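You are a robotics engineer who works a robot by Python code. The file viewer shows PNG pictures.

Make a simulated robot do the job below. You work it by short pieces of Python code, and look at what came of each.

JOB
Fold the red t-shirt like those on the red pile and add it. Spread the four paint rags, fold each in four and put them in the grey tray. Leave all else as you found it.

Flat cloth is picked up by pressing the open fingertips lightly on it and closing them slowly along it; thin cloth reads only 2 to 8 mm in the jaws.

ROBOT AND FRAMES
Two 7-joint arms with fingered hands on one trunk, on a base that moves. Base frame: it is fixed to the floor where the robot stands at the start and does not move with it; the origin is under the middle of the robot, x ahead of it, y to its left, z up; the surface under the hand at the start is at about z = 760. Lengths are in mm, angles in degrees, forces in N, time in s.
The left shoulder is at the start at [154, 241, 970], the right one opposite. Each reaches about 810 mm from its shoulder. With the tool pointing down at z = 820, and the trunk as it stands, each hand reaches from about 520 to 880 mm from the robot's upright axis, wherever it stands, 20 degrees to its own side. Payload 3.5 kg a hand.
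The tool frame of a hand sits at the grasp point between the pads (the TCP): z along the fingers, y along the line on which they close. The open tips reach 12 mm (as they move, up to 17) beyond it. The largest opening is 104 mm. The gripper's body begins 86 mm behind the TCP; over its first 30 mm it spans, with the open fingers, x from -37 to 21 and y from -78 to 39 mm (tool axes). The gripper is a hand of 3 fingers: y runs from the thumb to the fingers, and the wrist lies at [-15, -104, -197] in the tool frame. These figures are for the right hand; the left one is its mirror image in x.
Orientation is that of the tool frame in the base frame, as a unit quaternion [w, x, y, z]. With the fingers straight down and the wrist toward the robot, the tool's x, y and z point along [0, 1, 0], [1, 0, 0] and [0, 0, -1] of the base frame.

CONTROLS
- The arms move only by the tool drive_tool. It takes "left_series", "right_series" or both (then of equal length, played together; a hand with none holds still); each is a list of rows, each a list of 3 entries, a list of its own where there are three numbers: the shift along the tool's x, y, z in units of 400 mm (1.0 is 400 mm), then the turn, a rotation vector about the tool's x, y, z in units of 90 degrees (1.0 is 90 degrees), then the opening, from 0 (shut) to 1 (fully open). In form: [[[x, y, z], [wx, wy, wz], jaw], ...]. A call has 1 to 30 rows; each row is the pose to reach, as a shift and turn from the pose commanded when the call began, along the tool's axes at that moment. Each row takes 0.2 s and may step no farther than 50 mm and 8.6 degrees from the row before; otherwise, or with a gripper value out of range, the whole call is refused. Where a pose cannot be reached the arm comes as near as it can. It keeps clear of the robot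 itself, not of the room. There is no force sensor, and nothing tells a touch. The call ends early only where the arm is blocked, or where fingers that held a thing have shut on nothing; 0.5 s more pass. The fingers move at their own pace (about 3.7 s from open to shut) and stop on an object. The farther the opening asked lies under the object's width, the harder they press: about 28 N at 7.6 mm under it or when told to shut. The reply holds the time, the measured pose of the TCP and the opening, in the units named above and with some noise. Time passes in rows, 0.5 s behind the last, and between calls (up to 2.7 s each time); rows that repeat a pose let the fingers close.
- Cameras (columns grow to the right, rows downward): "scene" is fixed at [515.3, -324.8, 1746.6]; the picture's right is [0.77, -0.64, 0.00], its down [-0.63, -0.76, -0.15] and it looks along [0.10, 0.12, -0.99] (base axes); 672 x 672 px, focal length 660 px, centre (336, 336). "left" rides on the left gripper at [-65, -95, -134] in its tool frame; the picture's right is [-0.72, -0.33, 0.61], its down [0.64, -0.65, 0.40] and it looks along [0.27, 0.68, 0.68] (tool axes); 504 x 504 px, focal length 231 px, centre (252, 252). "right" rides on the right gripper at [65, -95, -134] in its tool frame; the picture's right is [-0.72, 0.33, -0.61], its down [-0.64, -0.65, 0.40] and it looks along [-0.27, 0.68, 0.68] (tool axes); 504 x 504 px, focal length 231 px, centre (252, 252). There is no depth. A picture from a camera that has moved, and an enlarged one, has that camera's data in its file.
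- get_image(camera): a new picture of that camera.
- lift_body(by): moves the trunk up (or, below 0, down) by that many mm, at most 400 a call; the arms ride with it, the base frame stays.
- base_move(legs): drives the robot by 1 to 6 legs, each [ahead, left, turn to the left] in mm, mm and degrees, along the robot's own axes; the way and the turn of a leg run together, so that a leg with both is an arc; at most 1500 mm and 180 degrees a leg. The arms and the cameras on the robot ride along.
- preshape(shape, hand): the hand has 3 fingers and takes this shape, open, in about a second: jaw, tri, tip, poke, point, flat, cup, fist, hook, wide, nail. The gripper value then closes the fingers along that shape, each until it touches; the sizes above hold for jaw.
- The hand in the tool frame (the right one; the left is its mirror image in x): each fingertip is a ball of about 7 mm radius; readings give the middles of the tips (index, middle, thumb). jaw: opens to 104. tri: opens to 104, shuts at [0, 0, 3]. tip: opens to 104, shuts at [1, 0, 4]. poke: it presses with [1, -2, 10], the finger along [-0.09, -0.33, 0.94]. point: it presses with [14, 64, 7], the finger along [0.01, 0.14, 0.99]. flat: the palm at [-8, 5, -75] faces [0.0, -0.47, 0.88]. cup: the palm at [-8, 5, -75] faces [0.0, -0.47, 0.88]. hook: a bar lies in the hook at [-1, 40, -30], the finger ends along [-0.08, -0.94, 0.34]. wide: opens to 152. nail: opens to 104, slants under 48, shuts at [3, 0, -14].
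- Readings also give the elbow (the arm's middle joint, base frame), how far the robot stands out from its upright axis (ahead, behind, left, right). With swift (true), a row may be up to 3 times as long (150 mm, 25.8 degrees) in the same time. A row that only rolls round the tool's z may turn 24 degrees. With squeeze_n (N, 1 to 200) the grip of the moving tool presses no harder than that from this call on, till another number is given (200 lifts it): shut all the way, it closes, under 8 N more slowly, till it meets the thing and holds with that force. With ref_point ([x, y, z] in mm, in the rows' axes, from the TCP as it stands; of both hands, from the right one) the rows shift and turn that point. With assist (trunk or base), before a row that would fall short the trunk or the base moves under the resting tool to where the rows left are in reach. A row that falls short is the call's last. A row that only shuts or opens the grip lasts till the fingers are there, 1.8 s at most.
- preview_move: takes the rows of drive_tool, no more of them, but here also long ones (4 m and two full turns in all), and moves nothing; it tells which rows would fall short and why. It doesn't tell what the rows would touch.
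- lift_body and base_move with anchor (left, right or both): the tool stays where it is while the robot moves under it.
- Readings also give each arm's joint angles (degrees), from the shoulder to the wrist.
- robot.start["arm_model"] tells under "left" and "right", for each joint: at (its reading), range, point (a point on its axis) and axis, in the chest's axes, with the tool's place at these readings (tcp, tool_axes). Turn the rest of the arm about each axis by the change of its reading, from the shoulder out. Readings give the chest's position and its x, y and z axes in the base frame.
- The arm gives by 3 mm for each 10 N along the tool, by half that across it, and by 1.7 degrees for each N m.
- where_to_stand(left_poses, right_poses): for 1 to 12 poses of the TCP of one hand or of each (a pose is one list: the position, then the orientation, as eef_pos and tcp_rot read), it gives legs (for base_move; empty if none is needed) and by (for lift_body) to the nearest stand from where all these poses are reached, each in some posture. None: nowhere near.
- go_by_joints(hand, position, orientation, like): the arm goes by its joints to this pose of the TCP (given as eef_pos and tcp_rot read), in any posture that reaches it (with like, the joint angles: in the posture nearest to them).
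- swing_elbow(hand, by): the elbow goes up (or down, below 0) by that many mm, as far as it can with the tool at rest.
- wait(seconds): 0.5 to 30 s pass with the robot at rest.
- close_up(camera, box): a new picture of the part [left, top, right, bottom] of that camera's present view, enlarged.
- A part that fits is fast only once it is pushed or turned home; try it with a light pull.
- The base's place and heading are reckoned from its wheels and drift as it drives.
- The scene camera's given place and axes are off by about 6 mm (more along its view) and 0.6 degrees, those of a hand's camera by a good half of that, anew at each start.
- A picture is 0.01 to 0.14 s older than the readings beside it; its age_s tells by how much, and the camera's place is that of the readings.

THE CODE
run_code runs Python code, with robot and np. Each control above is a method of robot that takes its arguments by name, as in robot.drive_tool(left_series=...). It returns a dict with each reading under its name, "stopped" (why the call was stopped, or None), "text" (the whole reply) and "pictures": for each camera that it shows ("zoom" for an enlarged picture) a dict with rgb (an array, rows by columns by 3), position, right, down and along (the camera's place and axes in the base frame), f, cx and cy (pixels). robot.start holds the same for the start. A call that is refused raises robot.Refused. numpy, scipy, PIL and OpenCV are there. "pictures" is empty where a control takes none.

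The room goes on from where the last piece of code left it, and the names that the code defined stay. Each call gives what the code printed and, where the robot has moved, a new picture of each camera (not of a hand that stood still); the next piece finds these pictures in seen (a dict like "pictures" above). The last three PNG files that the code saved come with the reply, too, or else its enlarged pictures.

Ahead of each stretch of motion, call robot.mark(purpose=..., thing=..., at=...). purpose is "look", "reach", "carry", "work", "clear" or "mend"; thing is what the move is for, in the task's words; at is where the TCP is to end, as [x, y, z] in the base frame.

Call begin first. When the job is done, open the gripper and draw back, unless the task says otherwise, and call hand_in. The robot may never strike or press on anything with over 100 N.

Request:
begin()

```text
The code runs in /workdir/runs/start0.
t: 0.0
left_eef_pos: [472.2, -25.0, 1131.4]
left_tcp_rot: [0.0, 0.706, 0.708, 0.0]
left_grip_width: 103.7
left_shape: jaw
left_fingertips: [[-5.9, 57.9, 2.4], [11.3, 59.2, 4.1], [-0.3, -58.2, 1.2]]
left_joint angles: [160.5, 4.9, -74.6, 78.2, 98.2, -108.1, 76.2]
left_elbow: [349.0, 239.0, 1202.0]
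right_eef_pos: [384.3, -414.7, 931.3]
right_tcp_rot: [0.0, 0.706, 0.708, 0.0]
right_grip_width: 103.5
right_shape: jaw
right_fingertips: [[6.2, 57.9, 2.6], [-12.0, 58.8, 4.3], [-0.5, -59.7, 1.2]]
right_joint angles: [-24.6, 73.8, 96.7, 134.7, 97.8, -100.3, 29.1]
right_elbow: [110.0, -538.0, 934.0]
trunk travel left (down, up): [-72.0, 682.0]
robot x, y, heading: [1.3, -0.0, 0.0]
stands out: [550.0, 240.0, 300.0, 600.0]
chest position: [135.4, -0.0, 977.8]
chest axes: [[0.9265, 0.0, -0.3762], [0.0, 1.0, 0.0], [0.3762, 0.0, 0.9265]]
at 0 s; pictures: scene, right, left
```

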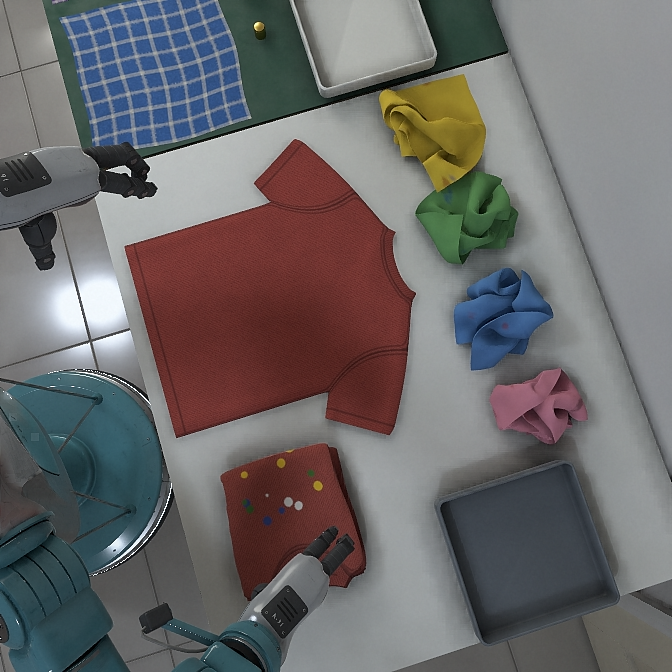

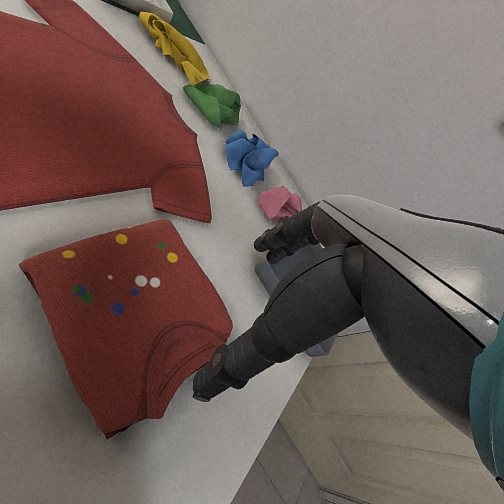

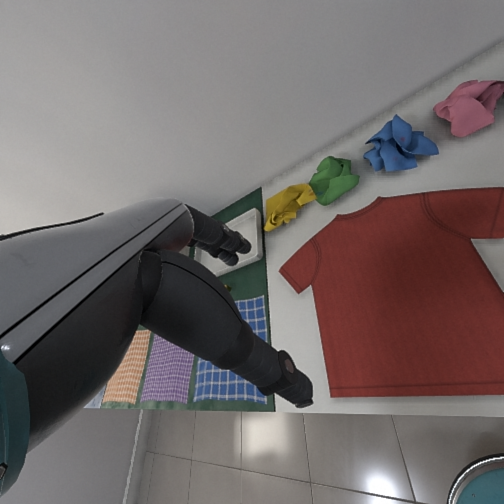

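```python
import numpy as np, cv2, json
from PIL import Image
from scipy.spatial.transform import Rotation as R, Slerp
print({k:(v if k not in('pictures','text') else '...') for k,v in robot.start.items()})
P0=robot.start['pictures']
for k,v in P0.items(): print(k,{a:b for a,b in v.items() if a!='rgb'})
def ray(c,u,v):
    d=np.array(c['along'])+np.array(c['right'])*(u-c['cx'])/c['f']+np.array(c['down'])*(v-c['cy'])/c['f']
    return np.array(c['position'],float),d/np.linalg.norm(d)
def bp(c,u,v,z=760):
    o,d=ray(c,u,v); return o+d*(z-o[2])/d[2]
def proj(c,p):
    q=np.asarray(p,float)-np.array(c['position'])
    M=np.stack([c['right'],c['down'],c['along']],1)
    w=q@np.linalg.inv(M).T
    return np.stack([c['cx']+c['f']*w[...,0]/w[...,2],c['cy']+c['f']*w[...,1]/w[...,2]],-1)
def ortho(c,x0,x1,y0,y1,z=760,s=1.0,grid=50,name=None):
    xs=np.arange(x1,x0,-1/s); ys=np.arange(y1,y0,-1/s)
    X,Y=np.meshgrid(xs,ys,indexing='ij')
    uv=proj(c,np.stack([X,Y,np.full_like(X,z)],-1)).astype(np.float32)
    im=cv2.remap(np.ascontiguousarray(c['rgb']),uv[...,0],uv[...,1],cv2.INTER_CUBIC)
    if grid:
        ov=im.copy()
        for x in range(int(np.ceil(x0/grid))*grid,int(x1)+1,grid):
            r=int(round((x1-x)*s)); cv2.line(ov,(0,r),(im.shape[1],r),(255,255,255),1)
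        for y in range(int(np.ceil(y0/grid))*grid,int(y1)+1,grid):
            r=int(round((y1-y)*s)); cv2.line(ov,(r,0),(r,im.shape[0]),(255,255,255),1)
        im=cv2.addWeighted(ov,0.25,im,0.75,0)
        for x in range(int(np.ceil(x0/grid))*grid,int(x1)+1,grid):
            r=int(round((x1-x)*s)); cv2.putText(im,str(x),(0,r+4),0,0.4,(0,255,255),1)
        for y in range(int(np.ceil(y0/grid))*grid,int(y1)+1,grid):
            r=int(round((y1-y)*s)); cv2.putText(im,str(y),(r-16,12),0,0.4,(0,255,255),1)
    if name: Image.fromarray(im).save(name)
    return im
ortho(P0['scene'],200,1150,-750,450,s=1.0,name='o.png')
z=robot.close_up(camera='scene',box=[200,425,385,610])
Image.fromarray(z['pictures']['zoom']['rgb']).save('pile.png')
z=robot.close_up(camera='right',box=[0,200,250,450])
Image.fromarray(z['pictures']['zoom']['rgb']).save('pile2.png')
print({a:b for a,b in z['pictures']['zoom'].items() if a!='rgb'})
```

```text
{'stopped': None, 'text': '...', 't': 0.0, 'left_eef_pos': [472.2, -25.0, 1131.4], 'left_tcp_rot': [0.0, 0.706, 0.708, 0.0], 'left_grip_width': 103.7, 'left_shape': 'jaw', 'left_fingertips': [[-5.9, 57.9, 2.4], [11.3, 59.2, 4.1], [-0.3, -58.2, 1.2]], 'left_joint angles': [160.5, 4.9, -74.6, 78.2, 98.2, -108.1, 76.2], 'left_elbow': [349.0, 239.0, 1202.0], 'right_eef_pos': [384.3, -414.7, 931.3], 'right_tcp_rot': [0.0, 0.706, 0.708, 0.0], 'right_grip_width': 103.5, 'right_shape': 'jaw', 'right_fingertips': [[6.2, 57.9, 2.6], [-12.0, 58.8, 4.3], [-0.5, -59.7, 1.2]], 'right_joint angles': [-24.6, 73.8, 96.7, 134.7, 97.8, -100.3, 29.1], 'right_elbow': [110.0, -538.0, 934.0], 'trunk travel left (down, up)': [-72.0, 682.0], 'robot x, y, heading': [1.3, -0.0, 0.0], 'stands out': [550.0, 240.0, 300.0, 600.0], 'chest position': [135.4, -0.0, 977.8], 'chest axes':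 [[0.9265, 0.0, -0.3762], [0.0, 1.0, 0.0], [0.3762, 0.0, 0.9265]], 'pictures': '...', 'arm_model': {'left': {'at': [160.49, 4.92, -74.64, 78.18, 98.17, -108.13, 76.18], 'range': [[-66.0, 170.0], [-23.0, 147.0], [-147.0, 147.0], [2.0, 144.0], [-164.0, 164.0], [-115.0, 115.0], [-172.0, 172.0]], 'point': [[20.0, 173.5, 0.0], [20.0, 240.5, 0.0], [50.1, 248.3, 85.0], [114.0, 238.8, 288.0], [111.3, 164.6, 345.1], [83.1, -10.1, 412.3], [130.3, -10.0, 384.1]], 'axis': [[0.0, -1.0, 0.0], [-0.9426, 0.0, 0.3339], [-0.3327, -0.0857, -0.9391], [0.9165, -0.264, -0.3006], [0.1493, 0.9228, -0.3552], [-0.4976, -0.2403, -0.8334], [-0.8585, -0.001, 0.5129]], 'slides': [False, False, False, False, False, False, False], 'tcp': [254.2, -25.0, 269.0], 'tool_axes': [[-0.0016, 1.0, -0.0007], [0.9262, 0.0018, 0.377], [0.377, -0.0001, -0.9262]]}, 'right': {'at': [-24.55, 73.79, 96.69, 134.74, 97.85, -100.25, 29.1], 'range': [[-66.0, 170.0], [-23.0, 147.0], [-147.0, 147.0], [2.0, 144.0], [-164.0, 164.0], [-115.0, 115.0], [-172.0, 172.0]], 'point': [[20.0, -173.5, 0.0], [20.0, -240.5, 0.0], [9.5, -327.4, -23.0], [-6.6, -538.1, -50.3], [22.5, -520.6, 36.9], [77.0, -430.0, 193.9], [124.2, -429.9, 165.7]], 'axis': [[0.0, -1.0, 0.0], [-0.9096, 0.0, 0.4155], [-0.116, -0.9602, -0.2539], [-0.9499, 0.0325, 0.3109], [0.2878, 0.479, 0.8293], [0.2504, -0.8735, 0.4175], [0.8584, 0.0009, -0.513]], 'slides': [False, False, False, False, False, False, False], 'tcp': [248.0, -414.7, 50.6], 'tool_axes': [[-0.0011, 1.0, -0.0001], [0.9263, 0.001, 0.3768], [0.3768, 0.0003, -0.9263]]}}}
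scene {'position': array([ 515.3, -324.8, 1746.6]), 'right': array([ 0.7671, -0.6416,  0.    ]), 'down': array([-0.6343, -0.7584, -0.15  ]), 'along': array([ 0.0962,  0.115 , -0.9887]), 'f': 660.2, 'cx': 336.0, 'cy': 336.0, 'age_s': 0.092}
right {'position': array([ 289.8, -350.2, 1066.1]), 'right': array([ 0.3263, -0.7192,  0.6134]), 'down': array([-0.6519, -0.6411, -0.4049]), 'along': array([ 0.6845, -0.2677, -0.6781]), 'f': 231.2, 'cx': 252.0, 'cy': 252.0, 'age_s': 0.04}
left {'position': array([ 376.9,  -90.7, 1264.7]), 'right': array([-0.3247, -0.7197, -0.6137]), 'down': array([-0.6532,  0.6399, -0.4048]), 'along': array([ 0.6841,  0.2694, -0.6778]), 'f': 231.2, 'cx': 252.0, 'cy': 252.0, 'age_s': 0.026}
{'position': array([ 289.8, -350.2, 1066.1]), 'right': array([ 0.3263, -0.7192,  0.6134]), 'down': array([-0.6519, -0.6411, -0.4049]), 'along': array([ 0.6845, -0.2677, -0.6781]), 'f': 466.2, 'cx': 508.0, 'cy': 104.8, 'age_s': 0.04}
at 0 s; pictures: o.png, pile.png, pile2.png
```

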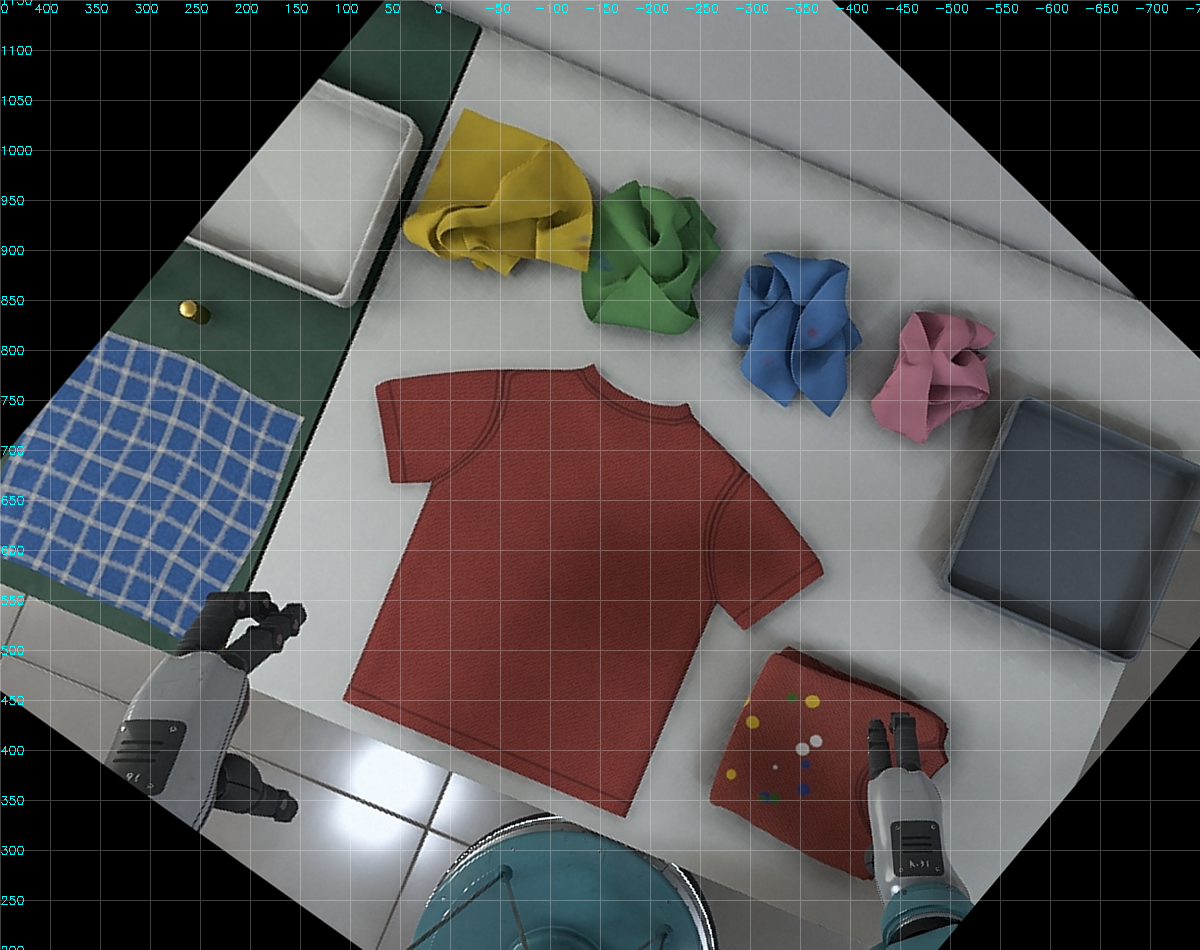

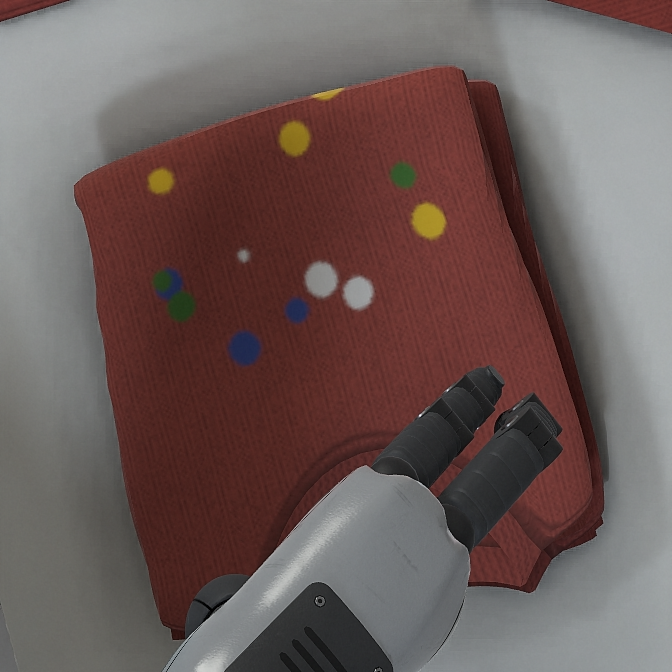

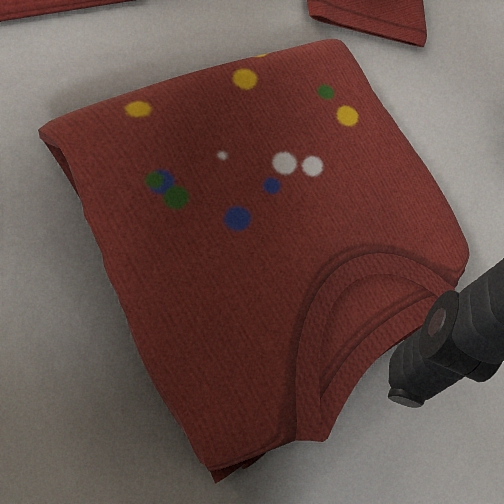

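```python
def zoom(cam,box,name=None):
    z=robot.close_up(camera=cam,box=[int(b) for b in box])['pictures']['zoom']
    if name: Image.fromarray(z['rgb']).save(name)
    return z
a=[zoom('scene',b) for b in ([365,60,505,200],[398,148,538,288],[433,248,573,388],[470,335,610,475])]
Image.fromarray(np.vstack([np.hstack([a[0]['rgb'],a[1]['rgb']]),np.hstack([a[2]['rgb'],a[3]['rgb']])])).save('rags.png')
rag0=a
b=[zoom('right',bb) for bb in ([10,240,110,340],[70,350,170,450],[130,290,250,410],[130,200,250,320])]
Image.fromarray(np.vstack([np.hstack([b[0]['rgb'],b[1]['rgb']]),np.hstack([b[2]['rgb'],b[3]['rgb']])])).save('pile3.png')
zoom('scene',[110,125,430,445],'shirt.png')
```

```text
at 0 s; pictures: rags.png, pile3.png, shirt.png
```

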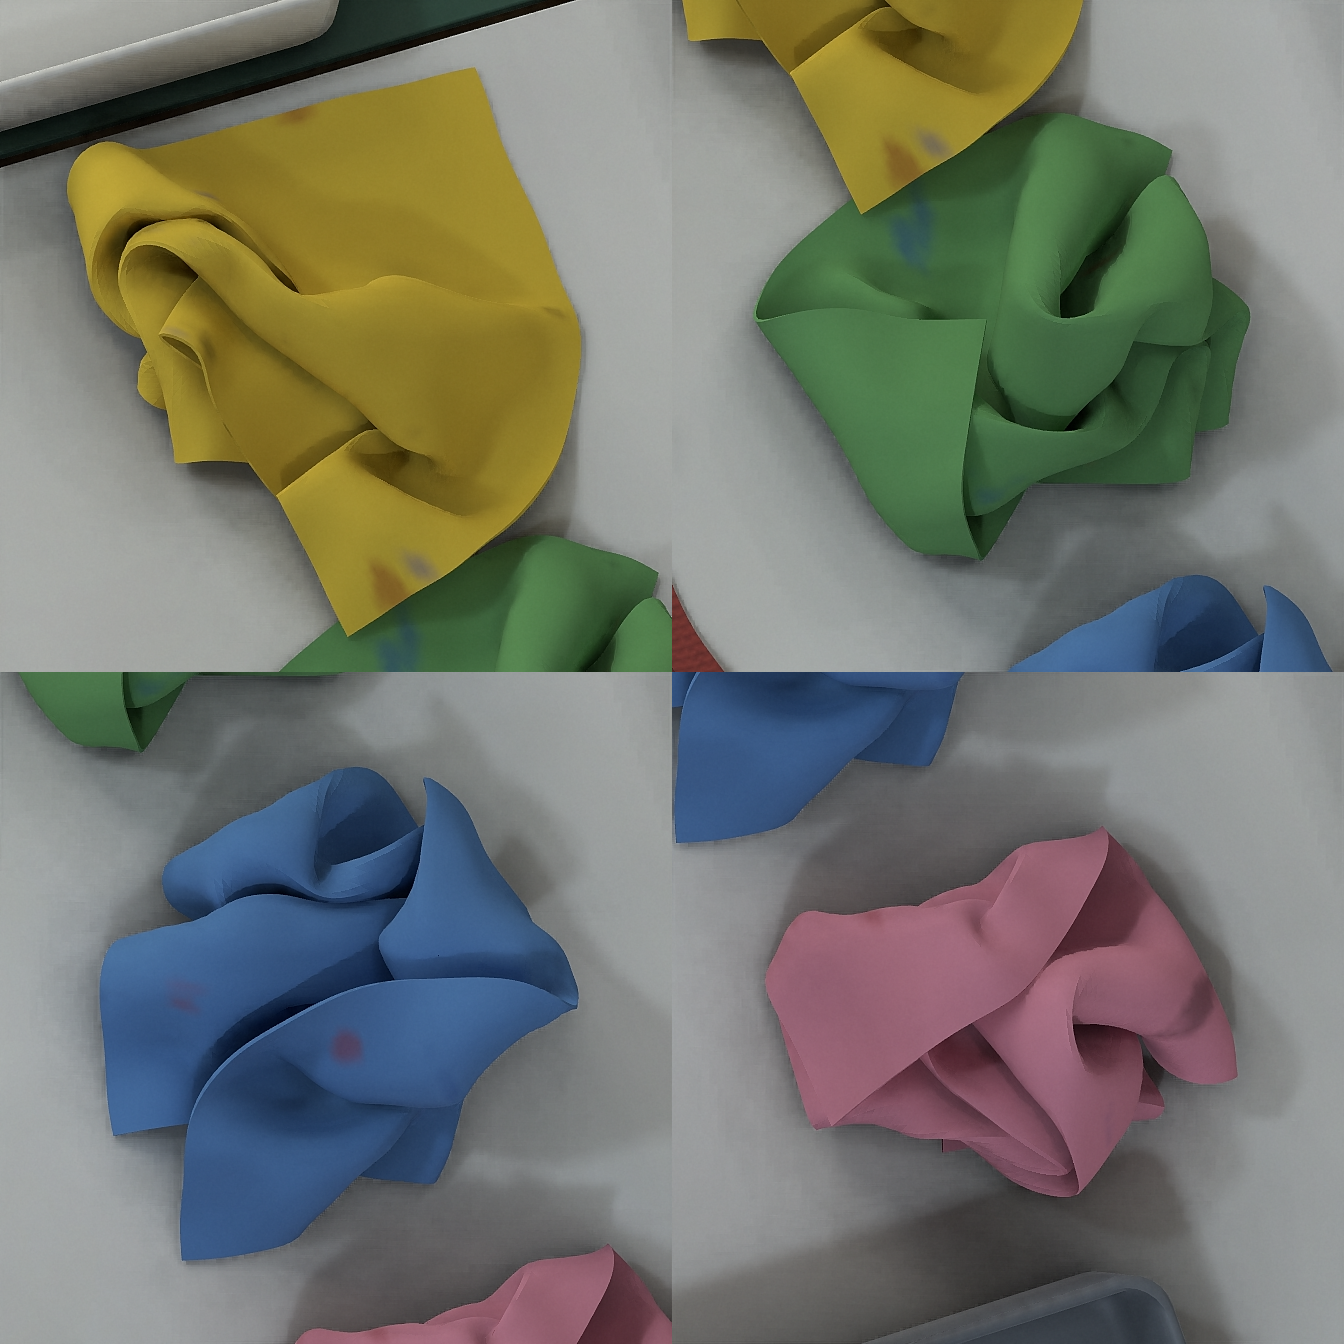

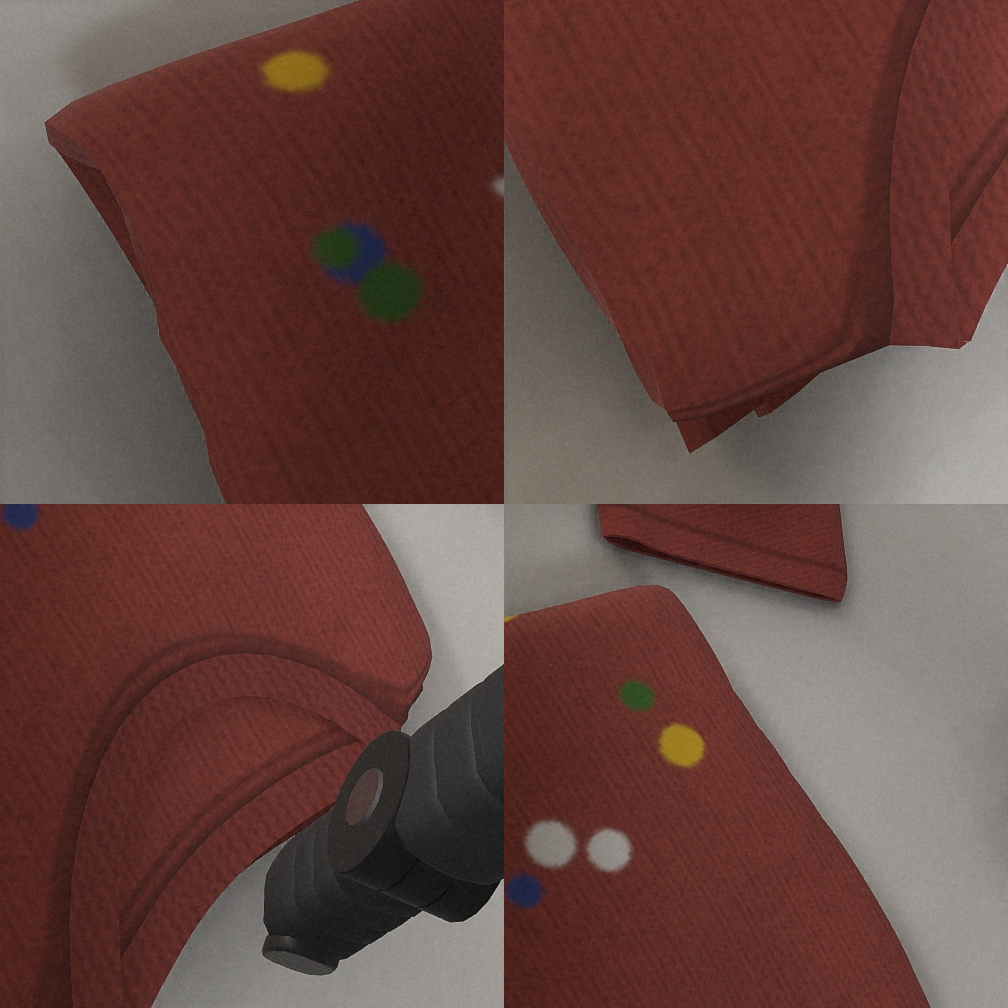

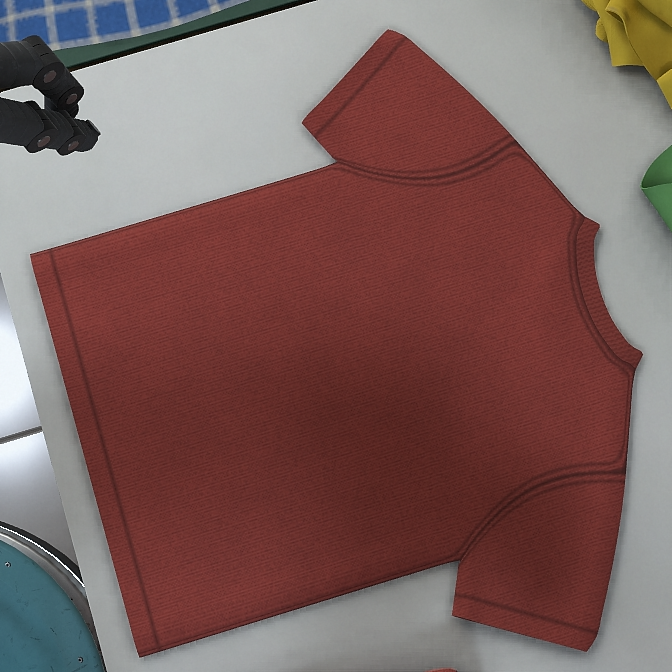

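```python
def tri(*obs):
    A=np.zeros((3,3));b=np.zeros(3);rs=[]
    for c,u,v in obs:
        o,d=ray(c,u,v);M=np.eye(3)-np.outer(d,d);A+=M;b+=M@o;rs.append((o,M))
    p=np.linalg.solve(A,b)
    return p,[round(float(np.linalg.norm(M@(p-o))),1) for o,M in rs]
np.set_printoptions(precision=1,suppress=True,linewidth=160)
zs=zoom('scene',[110,125,430,445])
zl=zoom('left',[250,160,504,414],'zl.png')
zr=zoom('right',[0,0,250,250],'zr.png')
S={'hemL':(31,254),'hemR':(139,657),'pitL':(335,162),'cuffLlo':(302,122),'cuffLhi':(389,29),'colL':(599,225),'colR':(643,355),'cuffRhi':(590,652),'cuffRlo':(452,616),'pitR':(458,560)}
for k,v in S.items(): print(k,bp(zs,*v,762))
zp=zoom('scene',[200,425,385,610]); zp2=zoom('right',[0,200,250,450])
for a,b in [((161,181),(138,109)),((294,138),(245,79)),((403,175),(326,92)),((428,221),(348,116)),((243,256),(222,155)),((321,279),(284,163)),((358,293),(312,166)),((296,310),(272,186)),((244,348),(237,218)),((181,306),(176,197))]:
    print(tri((zp,*a),(zp2,*b)))
```

```text
hemL [451.5 106.1 762. ]
hemR [ 333.  -175.6  762. ]
pitL [666.9  17.7 762. ]
cuffLlo [667.6  57.6 762. ]
cuffLhi [763.9  72.8 762. ]
colL [ 785.5 -144.5  762. ]
colR [ 746.3 -239.1  762. ]
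cuffRhi [ 578.1 -376.1  762. ]
cuffRlo [ 519.8 -294.6  762. ]
pitR [ 548.3 -267.   762. ]
(array([ 383. , -283.9,  806.4]), [0.2, 0.2])
(array([ 431.9, -304. ,  800.7]), [0.2, 0.2])
(array([ 455.5, -341.5,  804.9]), [0.1, 0.1])
(array([ 451.9, -361. ,  804.7]), [0.2, 0.2])
(array([ 388.9, -325.5,  803.5]), [0.3, 0.3])
(array([ 406. , -351.2,  799.7]), [0.5, 0.5])
(array([ 413.7, -364.2,  800.6]), [0.7, 0.7])
(array([ 391.5, -354.3,  800.8]), [0.2, 0.2])
(array([ 367.7, -352. ,  803.9]), [0.6, 0.6])
(array([ 359.7, -324.9,  807.8]), [0.1, 0.1])
at 0 s; pictures: zl.png, zr.png
```

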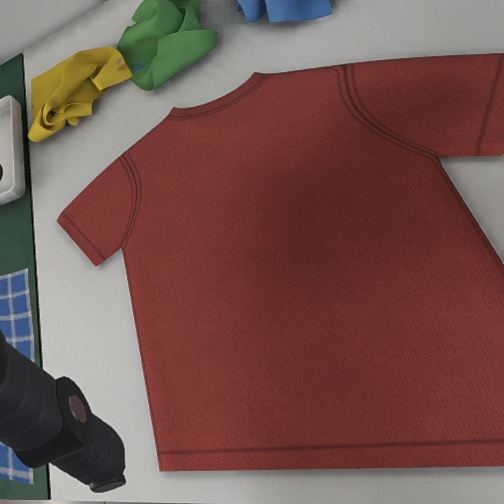

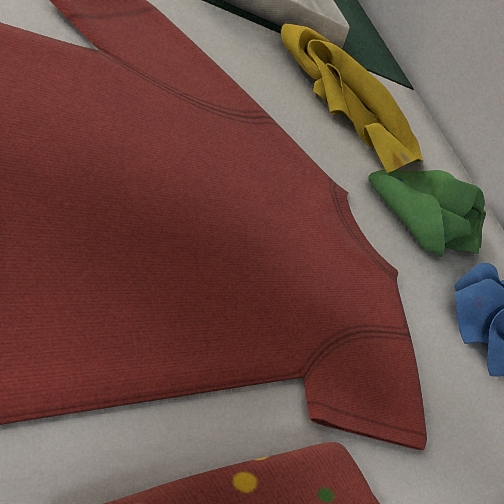

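```python
for n,obs in {'hemL':[(zs,31,254),(zl,160,471)],'pitL':[(zs,335,162),(zl,122,249),(zr,96,50)],'cuffLlo':[(zs,302,122),(zl,97,266)],'colL':[(zs,599,225),(zl,173,108),(zr,348,192)],'colR':[(zs,643,355),(zl,254,72),(zr,398,271)],'pitR':[(zs,458,560),(zl,439,157),(zr,303,377)],'cuffRlo':[(zs,452,616),(zr,309,420)],'cuffRhi':[(zs,590,652),(zr,425,448)]}.items():
    print(n,tri(*obs),[bp(*o,764)[:2] for o in obs])
c=P0['scene']
for uv in [(95,200),(135,340),(200,575),(510,54),(672,470),(155,155),(400,670),(672,590)]: print(uv,bp(c,*uv))
TH=np.radians(-22.7)
U=np.array([np.cos(TH),np.sin(TH),0]);V=np.array([-np.sin(TH),np.cos(TH),0]);Z=np.array([0,0,1.])
RT=np.stack([U,V,Z],1)
def W(p): return RT@np.asarray(p,float)
def T(p): return RT.T@np.asarray(p,float)
def camT(c):
    d=dict(c)
    for k in('position','right','down','along'): d[k]=T(c[k])
    return d
ortho(camT(P0['scene']),250,1100,-520,520,s=1.2,name='o.png');
for k,v in S.items(): print(k,T(bp(zs,*v,764)))
print(robot.where_to_stand.__doc__, [m for m in dir(robot) if not m.startswith('_')])
```

```text
hemL (array([450.4, 102.3, 760.6]), [4.2, 4.2]) [array([451.6, 105.2]), array([448.5,  96.7])]
pitL (array([663.5,  11.4, 767.4]), [4.7, 5.6, 1.8]) [array([666.6,  17. ]), array([660.3,   8.4]), array([670.6,  16.3])]
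cuffLlo (array([666. ,  52.1, 762.1]), [5.2, 5.2]) [array([667.3,  56.9]), array([662.5,  46.4])]
colL (array([ 781.7, -148.3,  766.1]), [3.9, 4.9, 2.1]) [array([ 784.9, -144.9]), array([ 777.6, -150.3]), array([ 788.8, -146.7])]
colR (array([ 742.7, -240.5,  767.1]), [2.5, 3.6, 1.3]) [array([ 745.8, -239.2]), array([ 740.8, -242.3]), array([ 749.5, -238.6])]
pitR (array([ 545.4, -269. ,  770.5]), [3.0, 3.6, 0.9]) [array([ 548.2, -267.2]), array([ 544. , -272.3]), array([ 552.1, -267.4])]
cuffRlo (array([ 519.8, -294.9,  768.9]), [0.1, 0.1]) [array([ 519.8, -294.7]), array([ 523.6, -294.1])]
cuffRhi (array([ 577.7, -374.6,  768.1]), [1.2, 1.2]) [array([ 577.9, -376. ]), array([ 581.7, -373.7])]
(95, 200) [460.5 195.8 760. ]
(135, 340) [374.5 -20.  760. ]
(200, 575) [ 239.6 -350.7  760. ]
(510, 54) [1122.8  -36.9  760. ]
(672, 470) [ 861.7 -678.6  760. ]
(155, 155) [577.6 194.6 760. ]
(400, 670) [ 376.  -631.4  760. ]
(672, 590) [ 744.  -799.3  760. ]
hemL [376.1 271.4 764. ]
hemR [375.4 -33.7 764. ]
pitL [608.4 273.  764. ]
cuffLlo [593.7 310.  764. ]
cuffLhi [676.5 361.  764. ]
colL [780.  169.3 764. ]
colR [780.3  67.1 764. ]
cuffRhi [ 678.3 -123.8  764. ]
cuffRlo [593.2 -71.3 764. ]
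pitR [608.8 -34.9 764. ]
None ['Refused', 'start']
at 0 s; pictures: o.png
```

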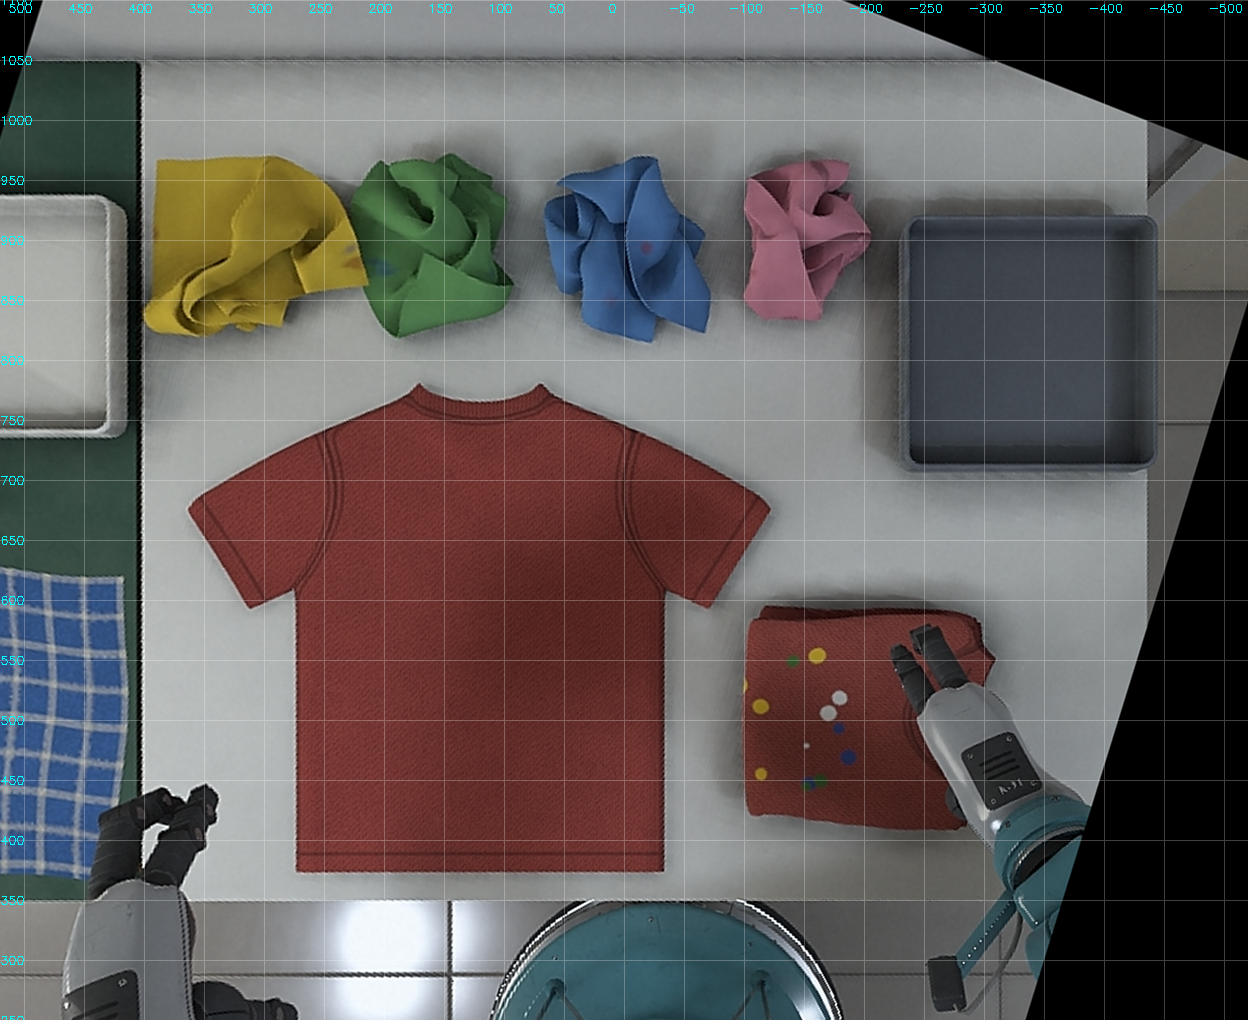

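```python
from scipy.optimize import least_squares
AM=robot.start['arm_model']
def rotm(a,t):
    K=np.array([[0,-a[2],a[1]],[a[2],0,-a[0]],[-a[1],a[0],0]]);return np.eye(3)+np.sin(t)*K+(1-np.cos(t))*K@K
def fk(h,q):
    m=AM[h];Rm=np.eye(3);t=np.zeros(3);pts=[];ax=[]
    for i in range(7):
        a=np.array(m['axis'][i]);a=a/np.linalg.norm(a);p=np.array(m['point'][i])
        pts.append(Rm@p+t);ax.append(Rm@a)
        Ri=rotm(a,np.radians(q[i]-m['at'][i]))
        t=t+Rm@(p-Ri@p);Rm=Rm@Ri
    return Rm@np.array(m['tcp'])+t,Rm@np.array(m['tool_axes']).T,np.array(pts),np.array(ax)
def ik(h,p,Rt,q0,it=60):
    q=np.array(q0,float);rg=np.array(AM[h]['range']);lo=rg[:,0]+2;hi=rg[:,1]-2;mid=rg.mean(1);half=(hi-lo)/2
    for k in range(it):
        pp,RR,pts,ax=fk(h,q)
        e=np.r_[p-pp,200*R.from_matrix(Rt@RR.T).as_rotvec()]
        J=np.vstack([np.cross(ax,pp-pts).T,200*ax.T])
        Ji=J.T@np.linalg.inv(J@J.T+100*np.eye(6))
        n=-((q-mid)/half)**7*0.15 if k<it-10 else np.zeros(7)
        dq=Ji@e+(np.eye(7)-Ji@J)@n
        dq=np.degrees(dq);dq*=min(1,20/(np.abs(dq).max()+1e-9));q=np.clip(q+dq,lo,hi)
    pp,RR,pts,ax=fk(h,q)
    return q,np.linalg.norm(np.r_[p-pp,200*R.from_matrix(Rt@RR.T).as_rotvec()]),np.min(np.minimum(q-rg[:,0],rg[:,1]-q))
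R0=np.array([[0,1,0],[1,0,0],[0,0,-1.]]).T
def ori(yaw,pitch=0,roll=0):
    # table frame; yaw: direction thumb->fingers from +u ; pitch>0: fingers lean forward (wrist low)
    return R.from_euler('z',yaw,degrees=True).as_matrix()@R.from_euler('y',-pitch,degrees=True).as_matrix()@R.from_euler('x',roll,degrees=True).as_matrix()@R0
CH_P=np.array(robot.start['chest position']);CH_A=np.array(robot.start['chest axes']).T
seedR=[[20,50,60,100,90,-80,20],[60,40,60,90,90,-90,0],[-24,73,96,134,97,-100,29],[40,30,20,90,0,60,0],[60,50,50,80,-60,70,100]]
def reach(h,p,Rt,stand=(0,0,0),dz=0,seeds=None):
    Rb=R.from_euler('z',stand[2],degrees=True).as_matrix()
    pc=CH_A.T@(Rb.T@(np.array(p,float)-[stand[0],stand[1],dz])-CH_P);Rc=CH_A.T@Rb.T@Rt
    return ik(h,pc,Rc,seeds)
print(fk('right',AM['right']['at'])[:2])
for h in('left','right'):
    print(h,np.array(AM[h]['at']))
# mirror of right start posture for left
for s in ([-24,73,-96,134,-97,-100,-29],[-24,73,-96,134,82,100,150],[-24,73,-96,134,-97,100,-29],[-24,73,-96,134,97,-100,-29],[-24,73,-96,134,83,-100,29]):
    print(s,reach('left',[384,415,931],ori(0),seeds=s))
print(reach('left',[384,415,931],ori(0),seeds=AM['left']['at']))
q=AM['right']['at']
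for u in range(350,1001,50):
    line=''
    for yaw in(-45,0,45,90,135):
        qq,e,m=reach('right',[u,-100,772],ori(yaw),seeds=seedR[0]); line+=f' y{yaw}: e{e:5.0f} m{m:3.0f} |'
    print(u,line)
```

```text
(array([ 248. , -414.7,   50.6]), array([[-0. ,  0.9,  0.4],
       [ 1. ,  0. ,  0. ],
       [-0. ,  0.4, -0.9]]))
left [ 160.5    4.9  -74.6   78.2   98.2 -108.1   76.2]
right [ -24.6   73.8   96.7  134.7   97.8 -100.2   29.1]
[-24, 73, -96, 134, -97, -100, -29] (array([ -60.2,  145. , -145. ,  113.4, -141.3, -113. ,  170. ]), np.float64(378.29057004311215), np.float64(2.0))
[-24, 73, -96, 134, 82, 100, 150] (array([ -64. ,  145. , -145. ,  139. ,   37.1,  113. ,   29. ]), np.float64(340.74312087392127), np.float64(2.0))
[-24, 73, -96, 134, -97, 100, -29] (array([ -64. ,  102.3, -145. ,  142. ,  -67. ,  113. ,  170. ]), np.float64(400.0988301754041), np.float64(2.0))
[-24, 73, -96, 134, 97, -100, -29] (array([ -64. ,  126.5, -121.1,  108.7,  162. , -113. ,   86.7]), np.float64(446.7324433402259), np.float64(2.0))
[-24, 73, -96, 134, 83, -100, 29] (array([ -64. ,  125. , -119.9,  107.2,  162. , -113. ,   84.5]), np.float64(453.388301848837), np.float64(2.0))
(array([113.8, 112.3, -51.3, 134.7, 102.8, -84.9,  26.3]), np.float64(1.470264536933799e-13), np.float64(9.253031354802147))
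350  y-45: e   21 m  2 | y0: e  136 m  2 | y45: e  155 m  2 | y90: e   40 m  2 | y135: e    0 m 12 |
400  y-45: e    0 m  2 | y0: e   82 m  2 | y45: e   78 m  2 | y90: e    0 m  6 | y135: e    0 m 24 |
450  y-45: e    0 m 13 | y0: e   22 m  2 | y45: e    6 m  2 | y90: e    0 m 18 | y135: e    0 m 27 |
500  y-45: e    0 m 19 | y0: e    0 m  8 | y45: e    0 m 12 | y90: e    0 m 30 | y135: e    0 m 25 |
550  y-45: e    0 m 19 | y0: e    0 m 19 | y45: e    0 m 23 | y90: e    0 m 34 | y135: e    0 m 22 |
600  y-45: e    0 m 19 | y0: e    0 m 24 | y45: e    0 m 36 | y90: e    0 m 33 | y135: e    0 m 17 |
650  y-45: e    0 m 18 | y0: e    0 m 26 | y45: e    0 m 39 | y90: e    0 m 31 | y135: e    2 m  5 |
700  y-45: e    0 m 15 | y0: e    0 m 29 | y45: e    0 m 41 | y90: e    0 m 28 | y135: e   44 m  2 |
750  y-45: e    0 m 17 | y0: e    0 m 34 | y45: e    0 m 39 | y90: e   25 m  4 | y135: e   80 m 10 |
800  y-45: e   14 m  2 | y0: e    0 m 28 | y45: e    2 m  9 | y90: e   70 m  2 | y135: e  130 m  7 |
850  y-45: e   56 m 14 | y0: e   22 m  2 | y45: e   56 m 22 | y90: e  114 m  2 | y135: e  172 m  9 |
900  y-45: e   96 m  2 | y0: e   69 m  2 | y45: e  107 m 22 | y90: e  158 m  2 | y135: e  213 m 11 |
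950  y-45: e  136 m  3 | y0: e  118 m  2 | y45: e  159 m 22 | y90: e  202 m  2 | y135: e  253 m 14 |
1000  y-45: e  179 m  2 | y0: e  160 m 25 | y45: e  193 m  7 | y90: e  210 m 29 | y135: e  281 m 21 |
at 0 s; pictures: none, as the robot has not moved
```

```python
print(reach('left',[384,415,931],ori(0),seeds=AM['right']['at']))
def best(h,p,Rt,stand,dz=0):
    o=[reach(h,p,Rt,stand,dz,s) for s in seedR[:2]]
    o.sort(key=lambda r:(round(r[1]),-r[2]));return o[0]
poses=[('left',[645,320,772],(-80,)),('left',[645,203,890],(-85,)),('left',[645,90,785],(-90,)),('right',[400,250,772],(90,)),('right',[400,160,785],(90,)),
('left',[390,185,772],(-25,)),('right',[390,53,772],(25,)),('left',[390,185,772],(-45,)),('left',[390,185,772],(-25,-20)),('left',[570,185,950],(-25,)),('left',[750,185,790],(-25,)),('left',[750,185,790],(-25,20))]
for su in(-40,-80,-120):
    print('stand',su)
    for h,p,o in poses:
        q,e,m=best(h,p,ori(*o),(su,119,0));print(' ',h,p,o,round(e),round(m),q.round())
```

```text
(array([-26.7,  73.6,  98.4, 134.8,  98. , -99.6,  29. ]), np.float64(2.496663664002566e-13), np.float64(9.237906995907537))
stand -40
  left [645, 320, 772] (-80,) 0 29 [ 95.  31. -53.  60.  94. -86. -57.]
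  left [645, 203, 890] (-85,) 0 26 [113.  15. -61.  49. 100. -89. -49.]
  left [645, 90, 785] (-90,) 0 20 [104.  -3. -58.  35.  90. -81. -57.]
  right [400, 250, 772] (90,) 0 28 [ 92.   5. -71. 104.  72. -74.   3.]
  right [400, 160, 785] (90,) 0 26 [ 91.  20. -65. 118.  78. -77.   1.]
  left [390, 185, 772] (-25,) 33 2 [106.  36. -85. 142.  52. -91.  84.]
  right [390, 53, 772] (25,) 33 2 [106.  36. -85. 142.  52. -91.  84.]
  left [390, 185, 772] (-45,) 18 2 [ 90.  41. -68. 142.  56. -85.  52.]
  left [390, 185, 772] (-25, -20) 0 13 [117.  31. -89. 131.  78. -85.  75.]
  left [570, 185, 950] (-25,) 0 29 [125.  29. -72.  98.  78. -86.  44.]
  left [750, 185, 790] (-25,) 0 28 [102.   5. -55.  43.  54. -68.   6.]
  left [750, 185, 790] (-25, 20) 0 38 [ 85.  15. -46.  73.  37. -57.  16.]
stand -80
  left [645, 320, 772] (-80,) 0 27 [102.  19. -51.  34.  89. -88. -70.]
  left [645, 203, 890] (-85,) 7 17 [118.   2. -53.  19.  90. -93. -66.]
  left [645, 90, 785] (-90,) 24 2 [111. -15. -34.   4.  68. -81. -75.]
  right [400, 250, 772] (90,) 0 27 [ 93.   4. -69.  95.  75. -73.  -5.]
  right [400, 160, 785] (90,) 0 35 [ 91.  19. -64. 109.  81. -77.  -7.]
  left [390, 185, 772] (-25,) 0 5 [102.  37. -80. 139.  52. -89.  74.]
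  right [390, 53, 772] (25,) 0 5 [102.  37. -80. 139.  52. -89.  74.]
  left [390, 185, 772] (-45,) 0 7 [ 88.  40. -64. 137.  57. -83.  43.]
  left [390, 185, 772] (-25, -20) 0 22 [114.  31. -87. 122.  78. -85.  67.]
  left [570, 185, 950] (-25,) 0 30 [122.  25. -70.  87.  75. -85.  37.]
  left [750, 185, 790] (-25,) 18 2 [112. -10. -57.   4.  64. -56. -14.]
  left [750, 185, 790] (-25, 20) 0 33 [ 91.  10. -47.  55.  42. -50.   7.]
stand -120
  left [645, 320, 772] (-80,) 26 2 [111.   7. -44.   4.  80. -87. -85.]
  left [645, 203, 890] (-85,) 43 22 [115.   4. -49.  24.  85. -91. -64.]
  left [645, 90, 785] (-90,) 58 2 [111. -14. -31.   4.  63. -79. -76.]
  right [400, 250, 772] (90,) 0 25 [ 95.   2. -68.  85.  78. -73. -14.]
  right [400, 160, 785] (90,) 0 38 [ 92.  17. -63.  99.  83. -77. -15.]
  left [390, 185, 772] (-25,) 0 13 [ 97.  36. -75. 131.  51. -87.  65.]
  right [390, 53, 772] (25,) 0 13 [ 97.  36. -75. 131.  51. -87.  65.]
  left [390, 185, 772] (-45,) 0 16 [ 86.  38. -61. 128.  59. -81.  36.]
  left [390, 185, 772] (-25, -20) 0 30 [112.  30. -85. 113.  77. -85.  59.]
  left [570, 185, 950] (-25,) 0 31 [120.  20. -67.  75.  72. -84.  29.]
  left [750, 185, 790] (-25,) 53 2 [111. -11. -36.   4.  41. -54. -14.]
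  left [750, 185, 790] (-25, 20) 0 20 [102.  -1. -46.  22.  56. -39. -13.]
at 0 s; pictures: none, as the robot has not moved
```

```python
cmd={};last={}
def q2m(q): return R.from_quat([q[1],q[2],q[3],q[0]]).as_matrix()
def m2q(M):
    q=R.from_matrix(M).as_quat();return [float(q[3]),float(q[0]),float(q[1]),float(q[2])]
def ypr(M):
    e=R.from_matrix(M@R0.T).as_euler('ZYX',degrees=True);return np.array([e[0],-e[1],e[2]])
def meas(h,r=None):
    r=r or last['r'];return np.r_[T(r[h+'_eef_pos']),ypr(RT.T@q2m(r[h+'_tcp_rot'])),r[h+'_grip_width']]
def sync(hs=('left','right')):
    for h in hs:
        m=meas(h);m[6]=cmd[h][6] if h in cmd else 104;cmd[h]=m
def stand(r=None):
    r=r or last['r'];x,y,hd=r['robot x, y, heading'];p=T([x,y,0]);return np.array([p[0],p[1],hd-np.degrees(TH)])
def tips(h,r=None):
    r=r or last['r'];return np.array([T(np.array(r[h+'_eef_pos'])+q2m(r[h+'_tcp_rot'])@np.array(t)) for t in r[h+'_fingertips']])
def show(r=None,hs=('left','right')):
    r=r or last['r']
    print('t',r['t'],'stopped',r['stopped'],'stand',stand(r))
    for h in hs:
        print(' ',h,'meas',meas(h,r),'cmd',cmd.get(h),'\n     tips',tips(h,r).ravel(),'q',np.round(r[h+'_joint angles']),'elbow',T(r[h+'_elbow']).round())
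def mark(purpose,thing,at): robot.mark(purpose=purpose,thing=thing,at=[float(x) for x in W(at[:3])])
def leg_to(u,v,hd):
    s=stand();dth=hd-s[2];d=np.array([u-s[0],v-s[1]]);a=np.radians(s[2]+dth/2)
    k=1/np.sinc(np.radians(dth)/2/np.pi)
    return [float(k*(np.cos(a)*d[0]+np.sin(a)*d[1])),float(k*(-np.sin(a)*d[0]+np.cos(a)*d[1])),float(dth)]
def base_to(u,v,hd,**kw):
    r=robot.base_move(legs=[leg_to(u,v,hd)],**kw);last['r']=r
    if 'anchor' not in kw: sync()
    return r
last['r']=robot.start;sync();show()
mark('reach','red t-shirt',[635,320,800])
r=base_to(-70,119,0);show();print(r['text'])
```

```text
t 0.0 stopped None stand [ 1.2  0.5 22.7]
  left meas [ 445.3  159.2 1131.4   22.9   -0.     0.   103.7] cmd [ 445.3  159.2 1131.4   22.9   -0.     0.   104. ] 
     tips [ 500.9  176.2 1129.   495.4  192.6 1127.3  391.8  136.3 1130.2] q [ 160.    5.  -75.   78.   98. -108.   76.] elbow [ 230.  355. 1202.]
  right meas [ 514.6 -234.3  931.3   22.9   -0.     0.   103.5] cmd [ 514.6 -234.3  931.3   22.9   -0.     0.   104. ] 
     tips [ 565.5 -206.1  928.7  573.4 -222.5  927.   459.8 -257.9  930.1] q [ -25.   74.   97.  135.   98. -100.   29.] elbow [ 309. -454.  934.]
t 1.8 stopped None stand [-70.8 117.1   0.2]
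  left meas [ 401.1   94.5 1131.5    0.1    0.1   -0.1  103.7] cmd [ 401.1   94.5 1131.5    0.1    0.1   -0.1  104. ] 
     tips [ 459.    88.7 1129.2  460.3  105.9 1127.5  342.9   94.1 1130.2] q [ 160.    5.  -75.   78.   98. -108.   76.] elbow [ 278.  358. 1202.]
  right meas [ 313.2 -295.2  931.5    0.1    0.1   -0.1  103.7] cmd [ 313.2 -295.2  931.5    0.1    0.1   -0.1  104. ] 
     tips [ 371.1 -288.9  929.   372.  -307.1  927.3  253.5 -295.8  930.2] q [ -24.   74.   97.  135.   98. -100.   29.] elbow [  40. -419.  934.]
t: 1.8
left_eef_pos: [406.5, -67.6, 1131.5]
left_tcp_rot: [0.001, 0.832, 0.555, 0.0]
left_grip_width: 103.7
left_shape: jaw
left_fingertips: [[-5.9, 57.9, 2.4], [11.3, 59.2, 4.1], [-0.3, -58.2, 1.2]]
left_joint angles: [160.5, 4.9, -74.6, 78.2, 98.2, -108.1, 76.2]
left_elbow: [395.0, 223.0, 1202.0]
right_eef_pos: [175.0, -393.2, 931.5]
right_tcp_rot: [0.001, 0.832, 0.555, 0.0]
right_grip_width: 103.7
right_shape: jaw
right_fingertips: [[6.2, 57.9, 2.6], [-12.0, 58.8, 4.3], [-0.5, -59.7, 1.2]]
right_joint angles: [-24.5, 73.8, 96.7, 134.7, 97.9, -100.3, 29.1]
right_elbow: [-125.0, -402.0, 934.0]
trunk travel left (down, up): [-72.0, 682.0]
robot x, y, heading: [-20.1, 135.3, -22.5]
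stands out: [550.0, 240.0, 300.0, 600.0]
chest position: [105.5, 85.3, 977.8]
chest axes: [[0.8548, -0.3576, -0.3761], [0.3859, 0.9225, -0.0001], [0.347, -0.145, 0.9266]]
at 2 s; pictures: scene, right, left
```

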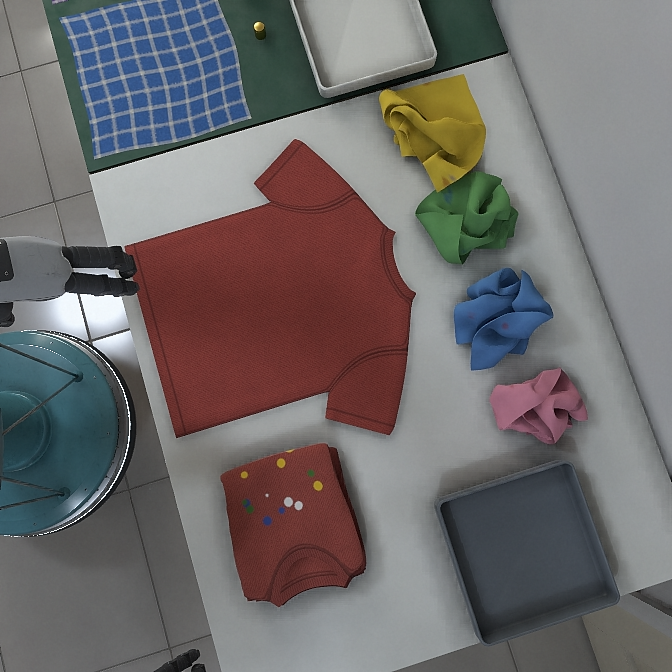

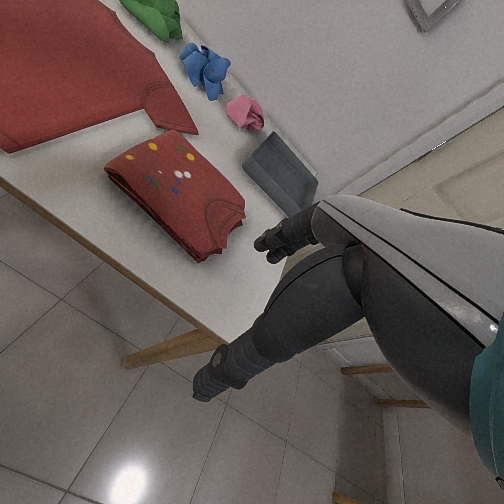

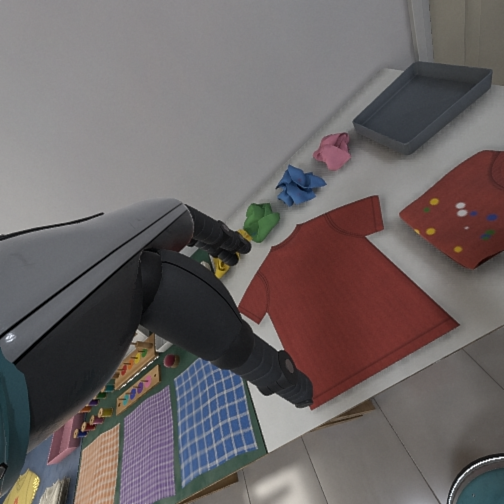

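```python
def szoom(u,v,half,z=760):
    c=P0['scene'];uv=proj(c,W([u,v,z]));hp=half*660/(1746-z)*1.28
    hp=max(hp,56)
    l=int(np.clip(uv[0]-hp,0,672-2*hp));t=int(np.clip(uv[1]-hp,0,672-2*hp));n=int(2*hp)
    return camT(zoom('scene',[l,t,l+n,t+n]))
def top(u,v,half=200,z=760,name='o.png',px=1000,grid=50):
    c=szoom(u,v,half,z);ortho(c,u-half,u+half,v-half,v+half,z=z,s=px/(2*half),grid=grid,name=name);return c
cp=top(500,-200,130,z=798,name='pile.png',px=780)
zoom('right',[95,115,255,275],'pile2.png')
from scipy.interpolate import PchipInterpolator
def to_rows(h,poses):
    c=cmd[h];Rc=ori(*c[3:6]);rows=[]
    for p in poses:
        rows.append([[float(x) for x in Rc.T@(p[:3]-c[:3])/400],[float(x) for x in R.from_matrix(Rc.T@ori(*p[3:6])).as_rotvec(degrees=True)/90],float(np.clip(p[6]/104,0,1))])
    return rows
def plan(left=None,right=None,v=35,w=7.5,g=8,ease=True,start=None):
    K={h:np.vstack([(start or cmd)[h]]+[np.array(k,float) for k in ks]) for h,ks in(('left',left),('right',right)) if ks is not None}
    def cost(A):
        d=np.diff(A,axis=0);Rs=[ori(*a[3:6]) for a in A]
        an=np.array([np.degrees(R.from_matrix(Rs[i].T@Rs[i+1]).magnitude()) for i in range(len(A)-1)])
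        return np.max([np.linalg.norm(d[:,:3],axis=1)/v,an/w,np.abs(d[:,6])/g],axis=0)
    seg=np.max([cost(A) for A in K.values()],axis=0)+1e-3;s=np.r_[0,np.cumsum(seg)]
    ss=np.linspace(0,s[-1],200);F={h:PchipInterpolator(s,A) for h,A in K.items()}
    cs=np.r_[0,np.cumsum(np.max([cost(f(ss)) for f in F.values()],axis=0)+1e-6)]
    n=int(np.ceil(cs[-1]-1e-3));n=max(n,1)
    sp=np.ones(n)
    if ease and n>=3: sp=np.r_[0.5,np.ones(n-1),0.5]
    tt=np.cumsum(sp)/sp.sum()*cs[-1];si=np.interp(tt,cs,ss)
    return {h:f(si) for h,f in F.items()}
def preview(P):
    out=[];n=len(next(iter(P.values())));idx=np.unique(np.linspace(0,n-1,min(n,30)).round().astype(int))
    r=robot.preview_move(**{h+'_series':to_rows(h,A[idx]) for h,A in P.items()});return r['text']
def play(P,**kw):
    n=len(next(iter(P.values())));k=int(np.ceil(n/30));ed=np.linspace(0,n,k+1).round().astype(int)
    for a,b in zip(ed[:-1],ed[1:]):
        r=robot.drive_tool(**{h+'_series':to_rows(h,A[a:b]) for h,A in P.items()},**kw);last['r']=r
        for h,A in P.items(): cmd[h]=A[b-1].copy()
        if r['stopped']:
            print('STOPPED',r['stopped']);sync(tuple(P));return r
    return r
def go(left=None,right=None,v=35,w=7.5,g=8,ease=True,**kw): return play(plan(left,right,v,w,g,ease),**kw)
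cmd['left'][3:6]=[0.1,0,0];cmd['right'][3:6]=[0.1,0,0]
P=plan(left=[[560,260,950,-40,0,0,70],[635,322,800,-70,0,0,50]],right=[[380,20,900,45,0,0,70],[402,258,800,90,0,0,50]],v=45)
print(len(P['left']));print(preview(P))
```

```text
15
right hand would fall short: row 11, 12, 13, 14, 15 (row 11: joint 2 at its end (1 is at the shoulder); short by 20.0 mm and 4.0 degrees; another posture of the arm reaches the last pose; with assist the robot looks for a place from which the rows are in reach)
left fingertips at the last pose, as now bent (base frame): [[702.0, -6.0, 797.0], [719.0, -8.0, 796.0], [713.0, 111.0, 798.0]]
right fingertips at the last pose, as now bent (base frame): [[488.0, 138.0, 797.0], [504.0, 133.0, 796.0], [448.0, 28.0, 798.0]]
at 2 s; pictures: scene, pile.png, pile2.png
```

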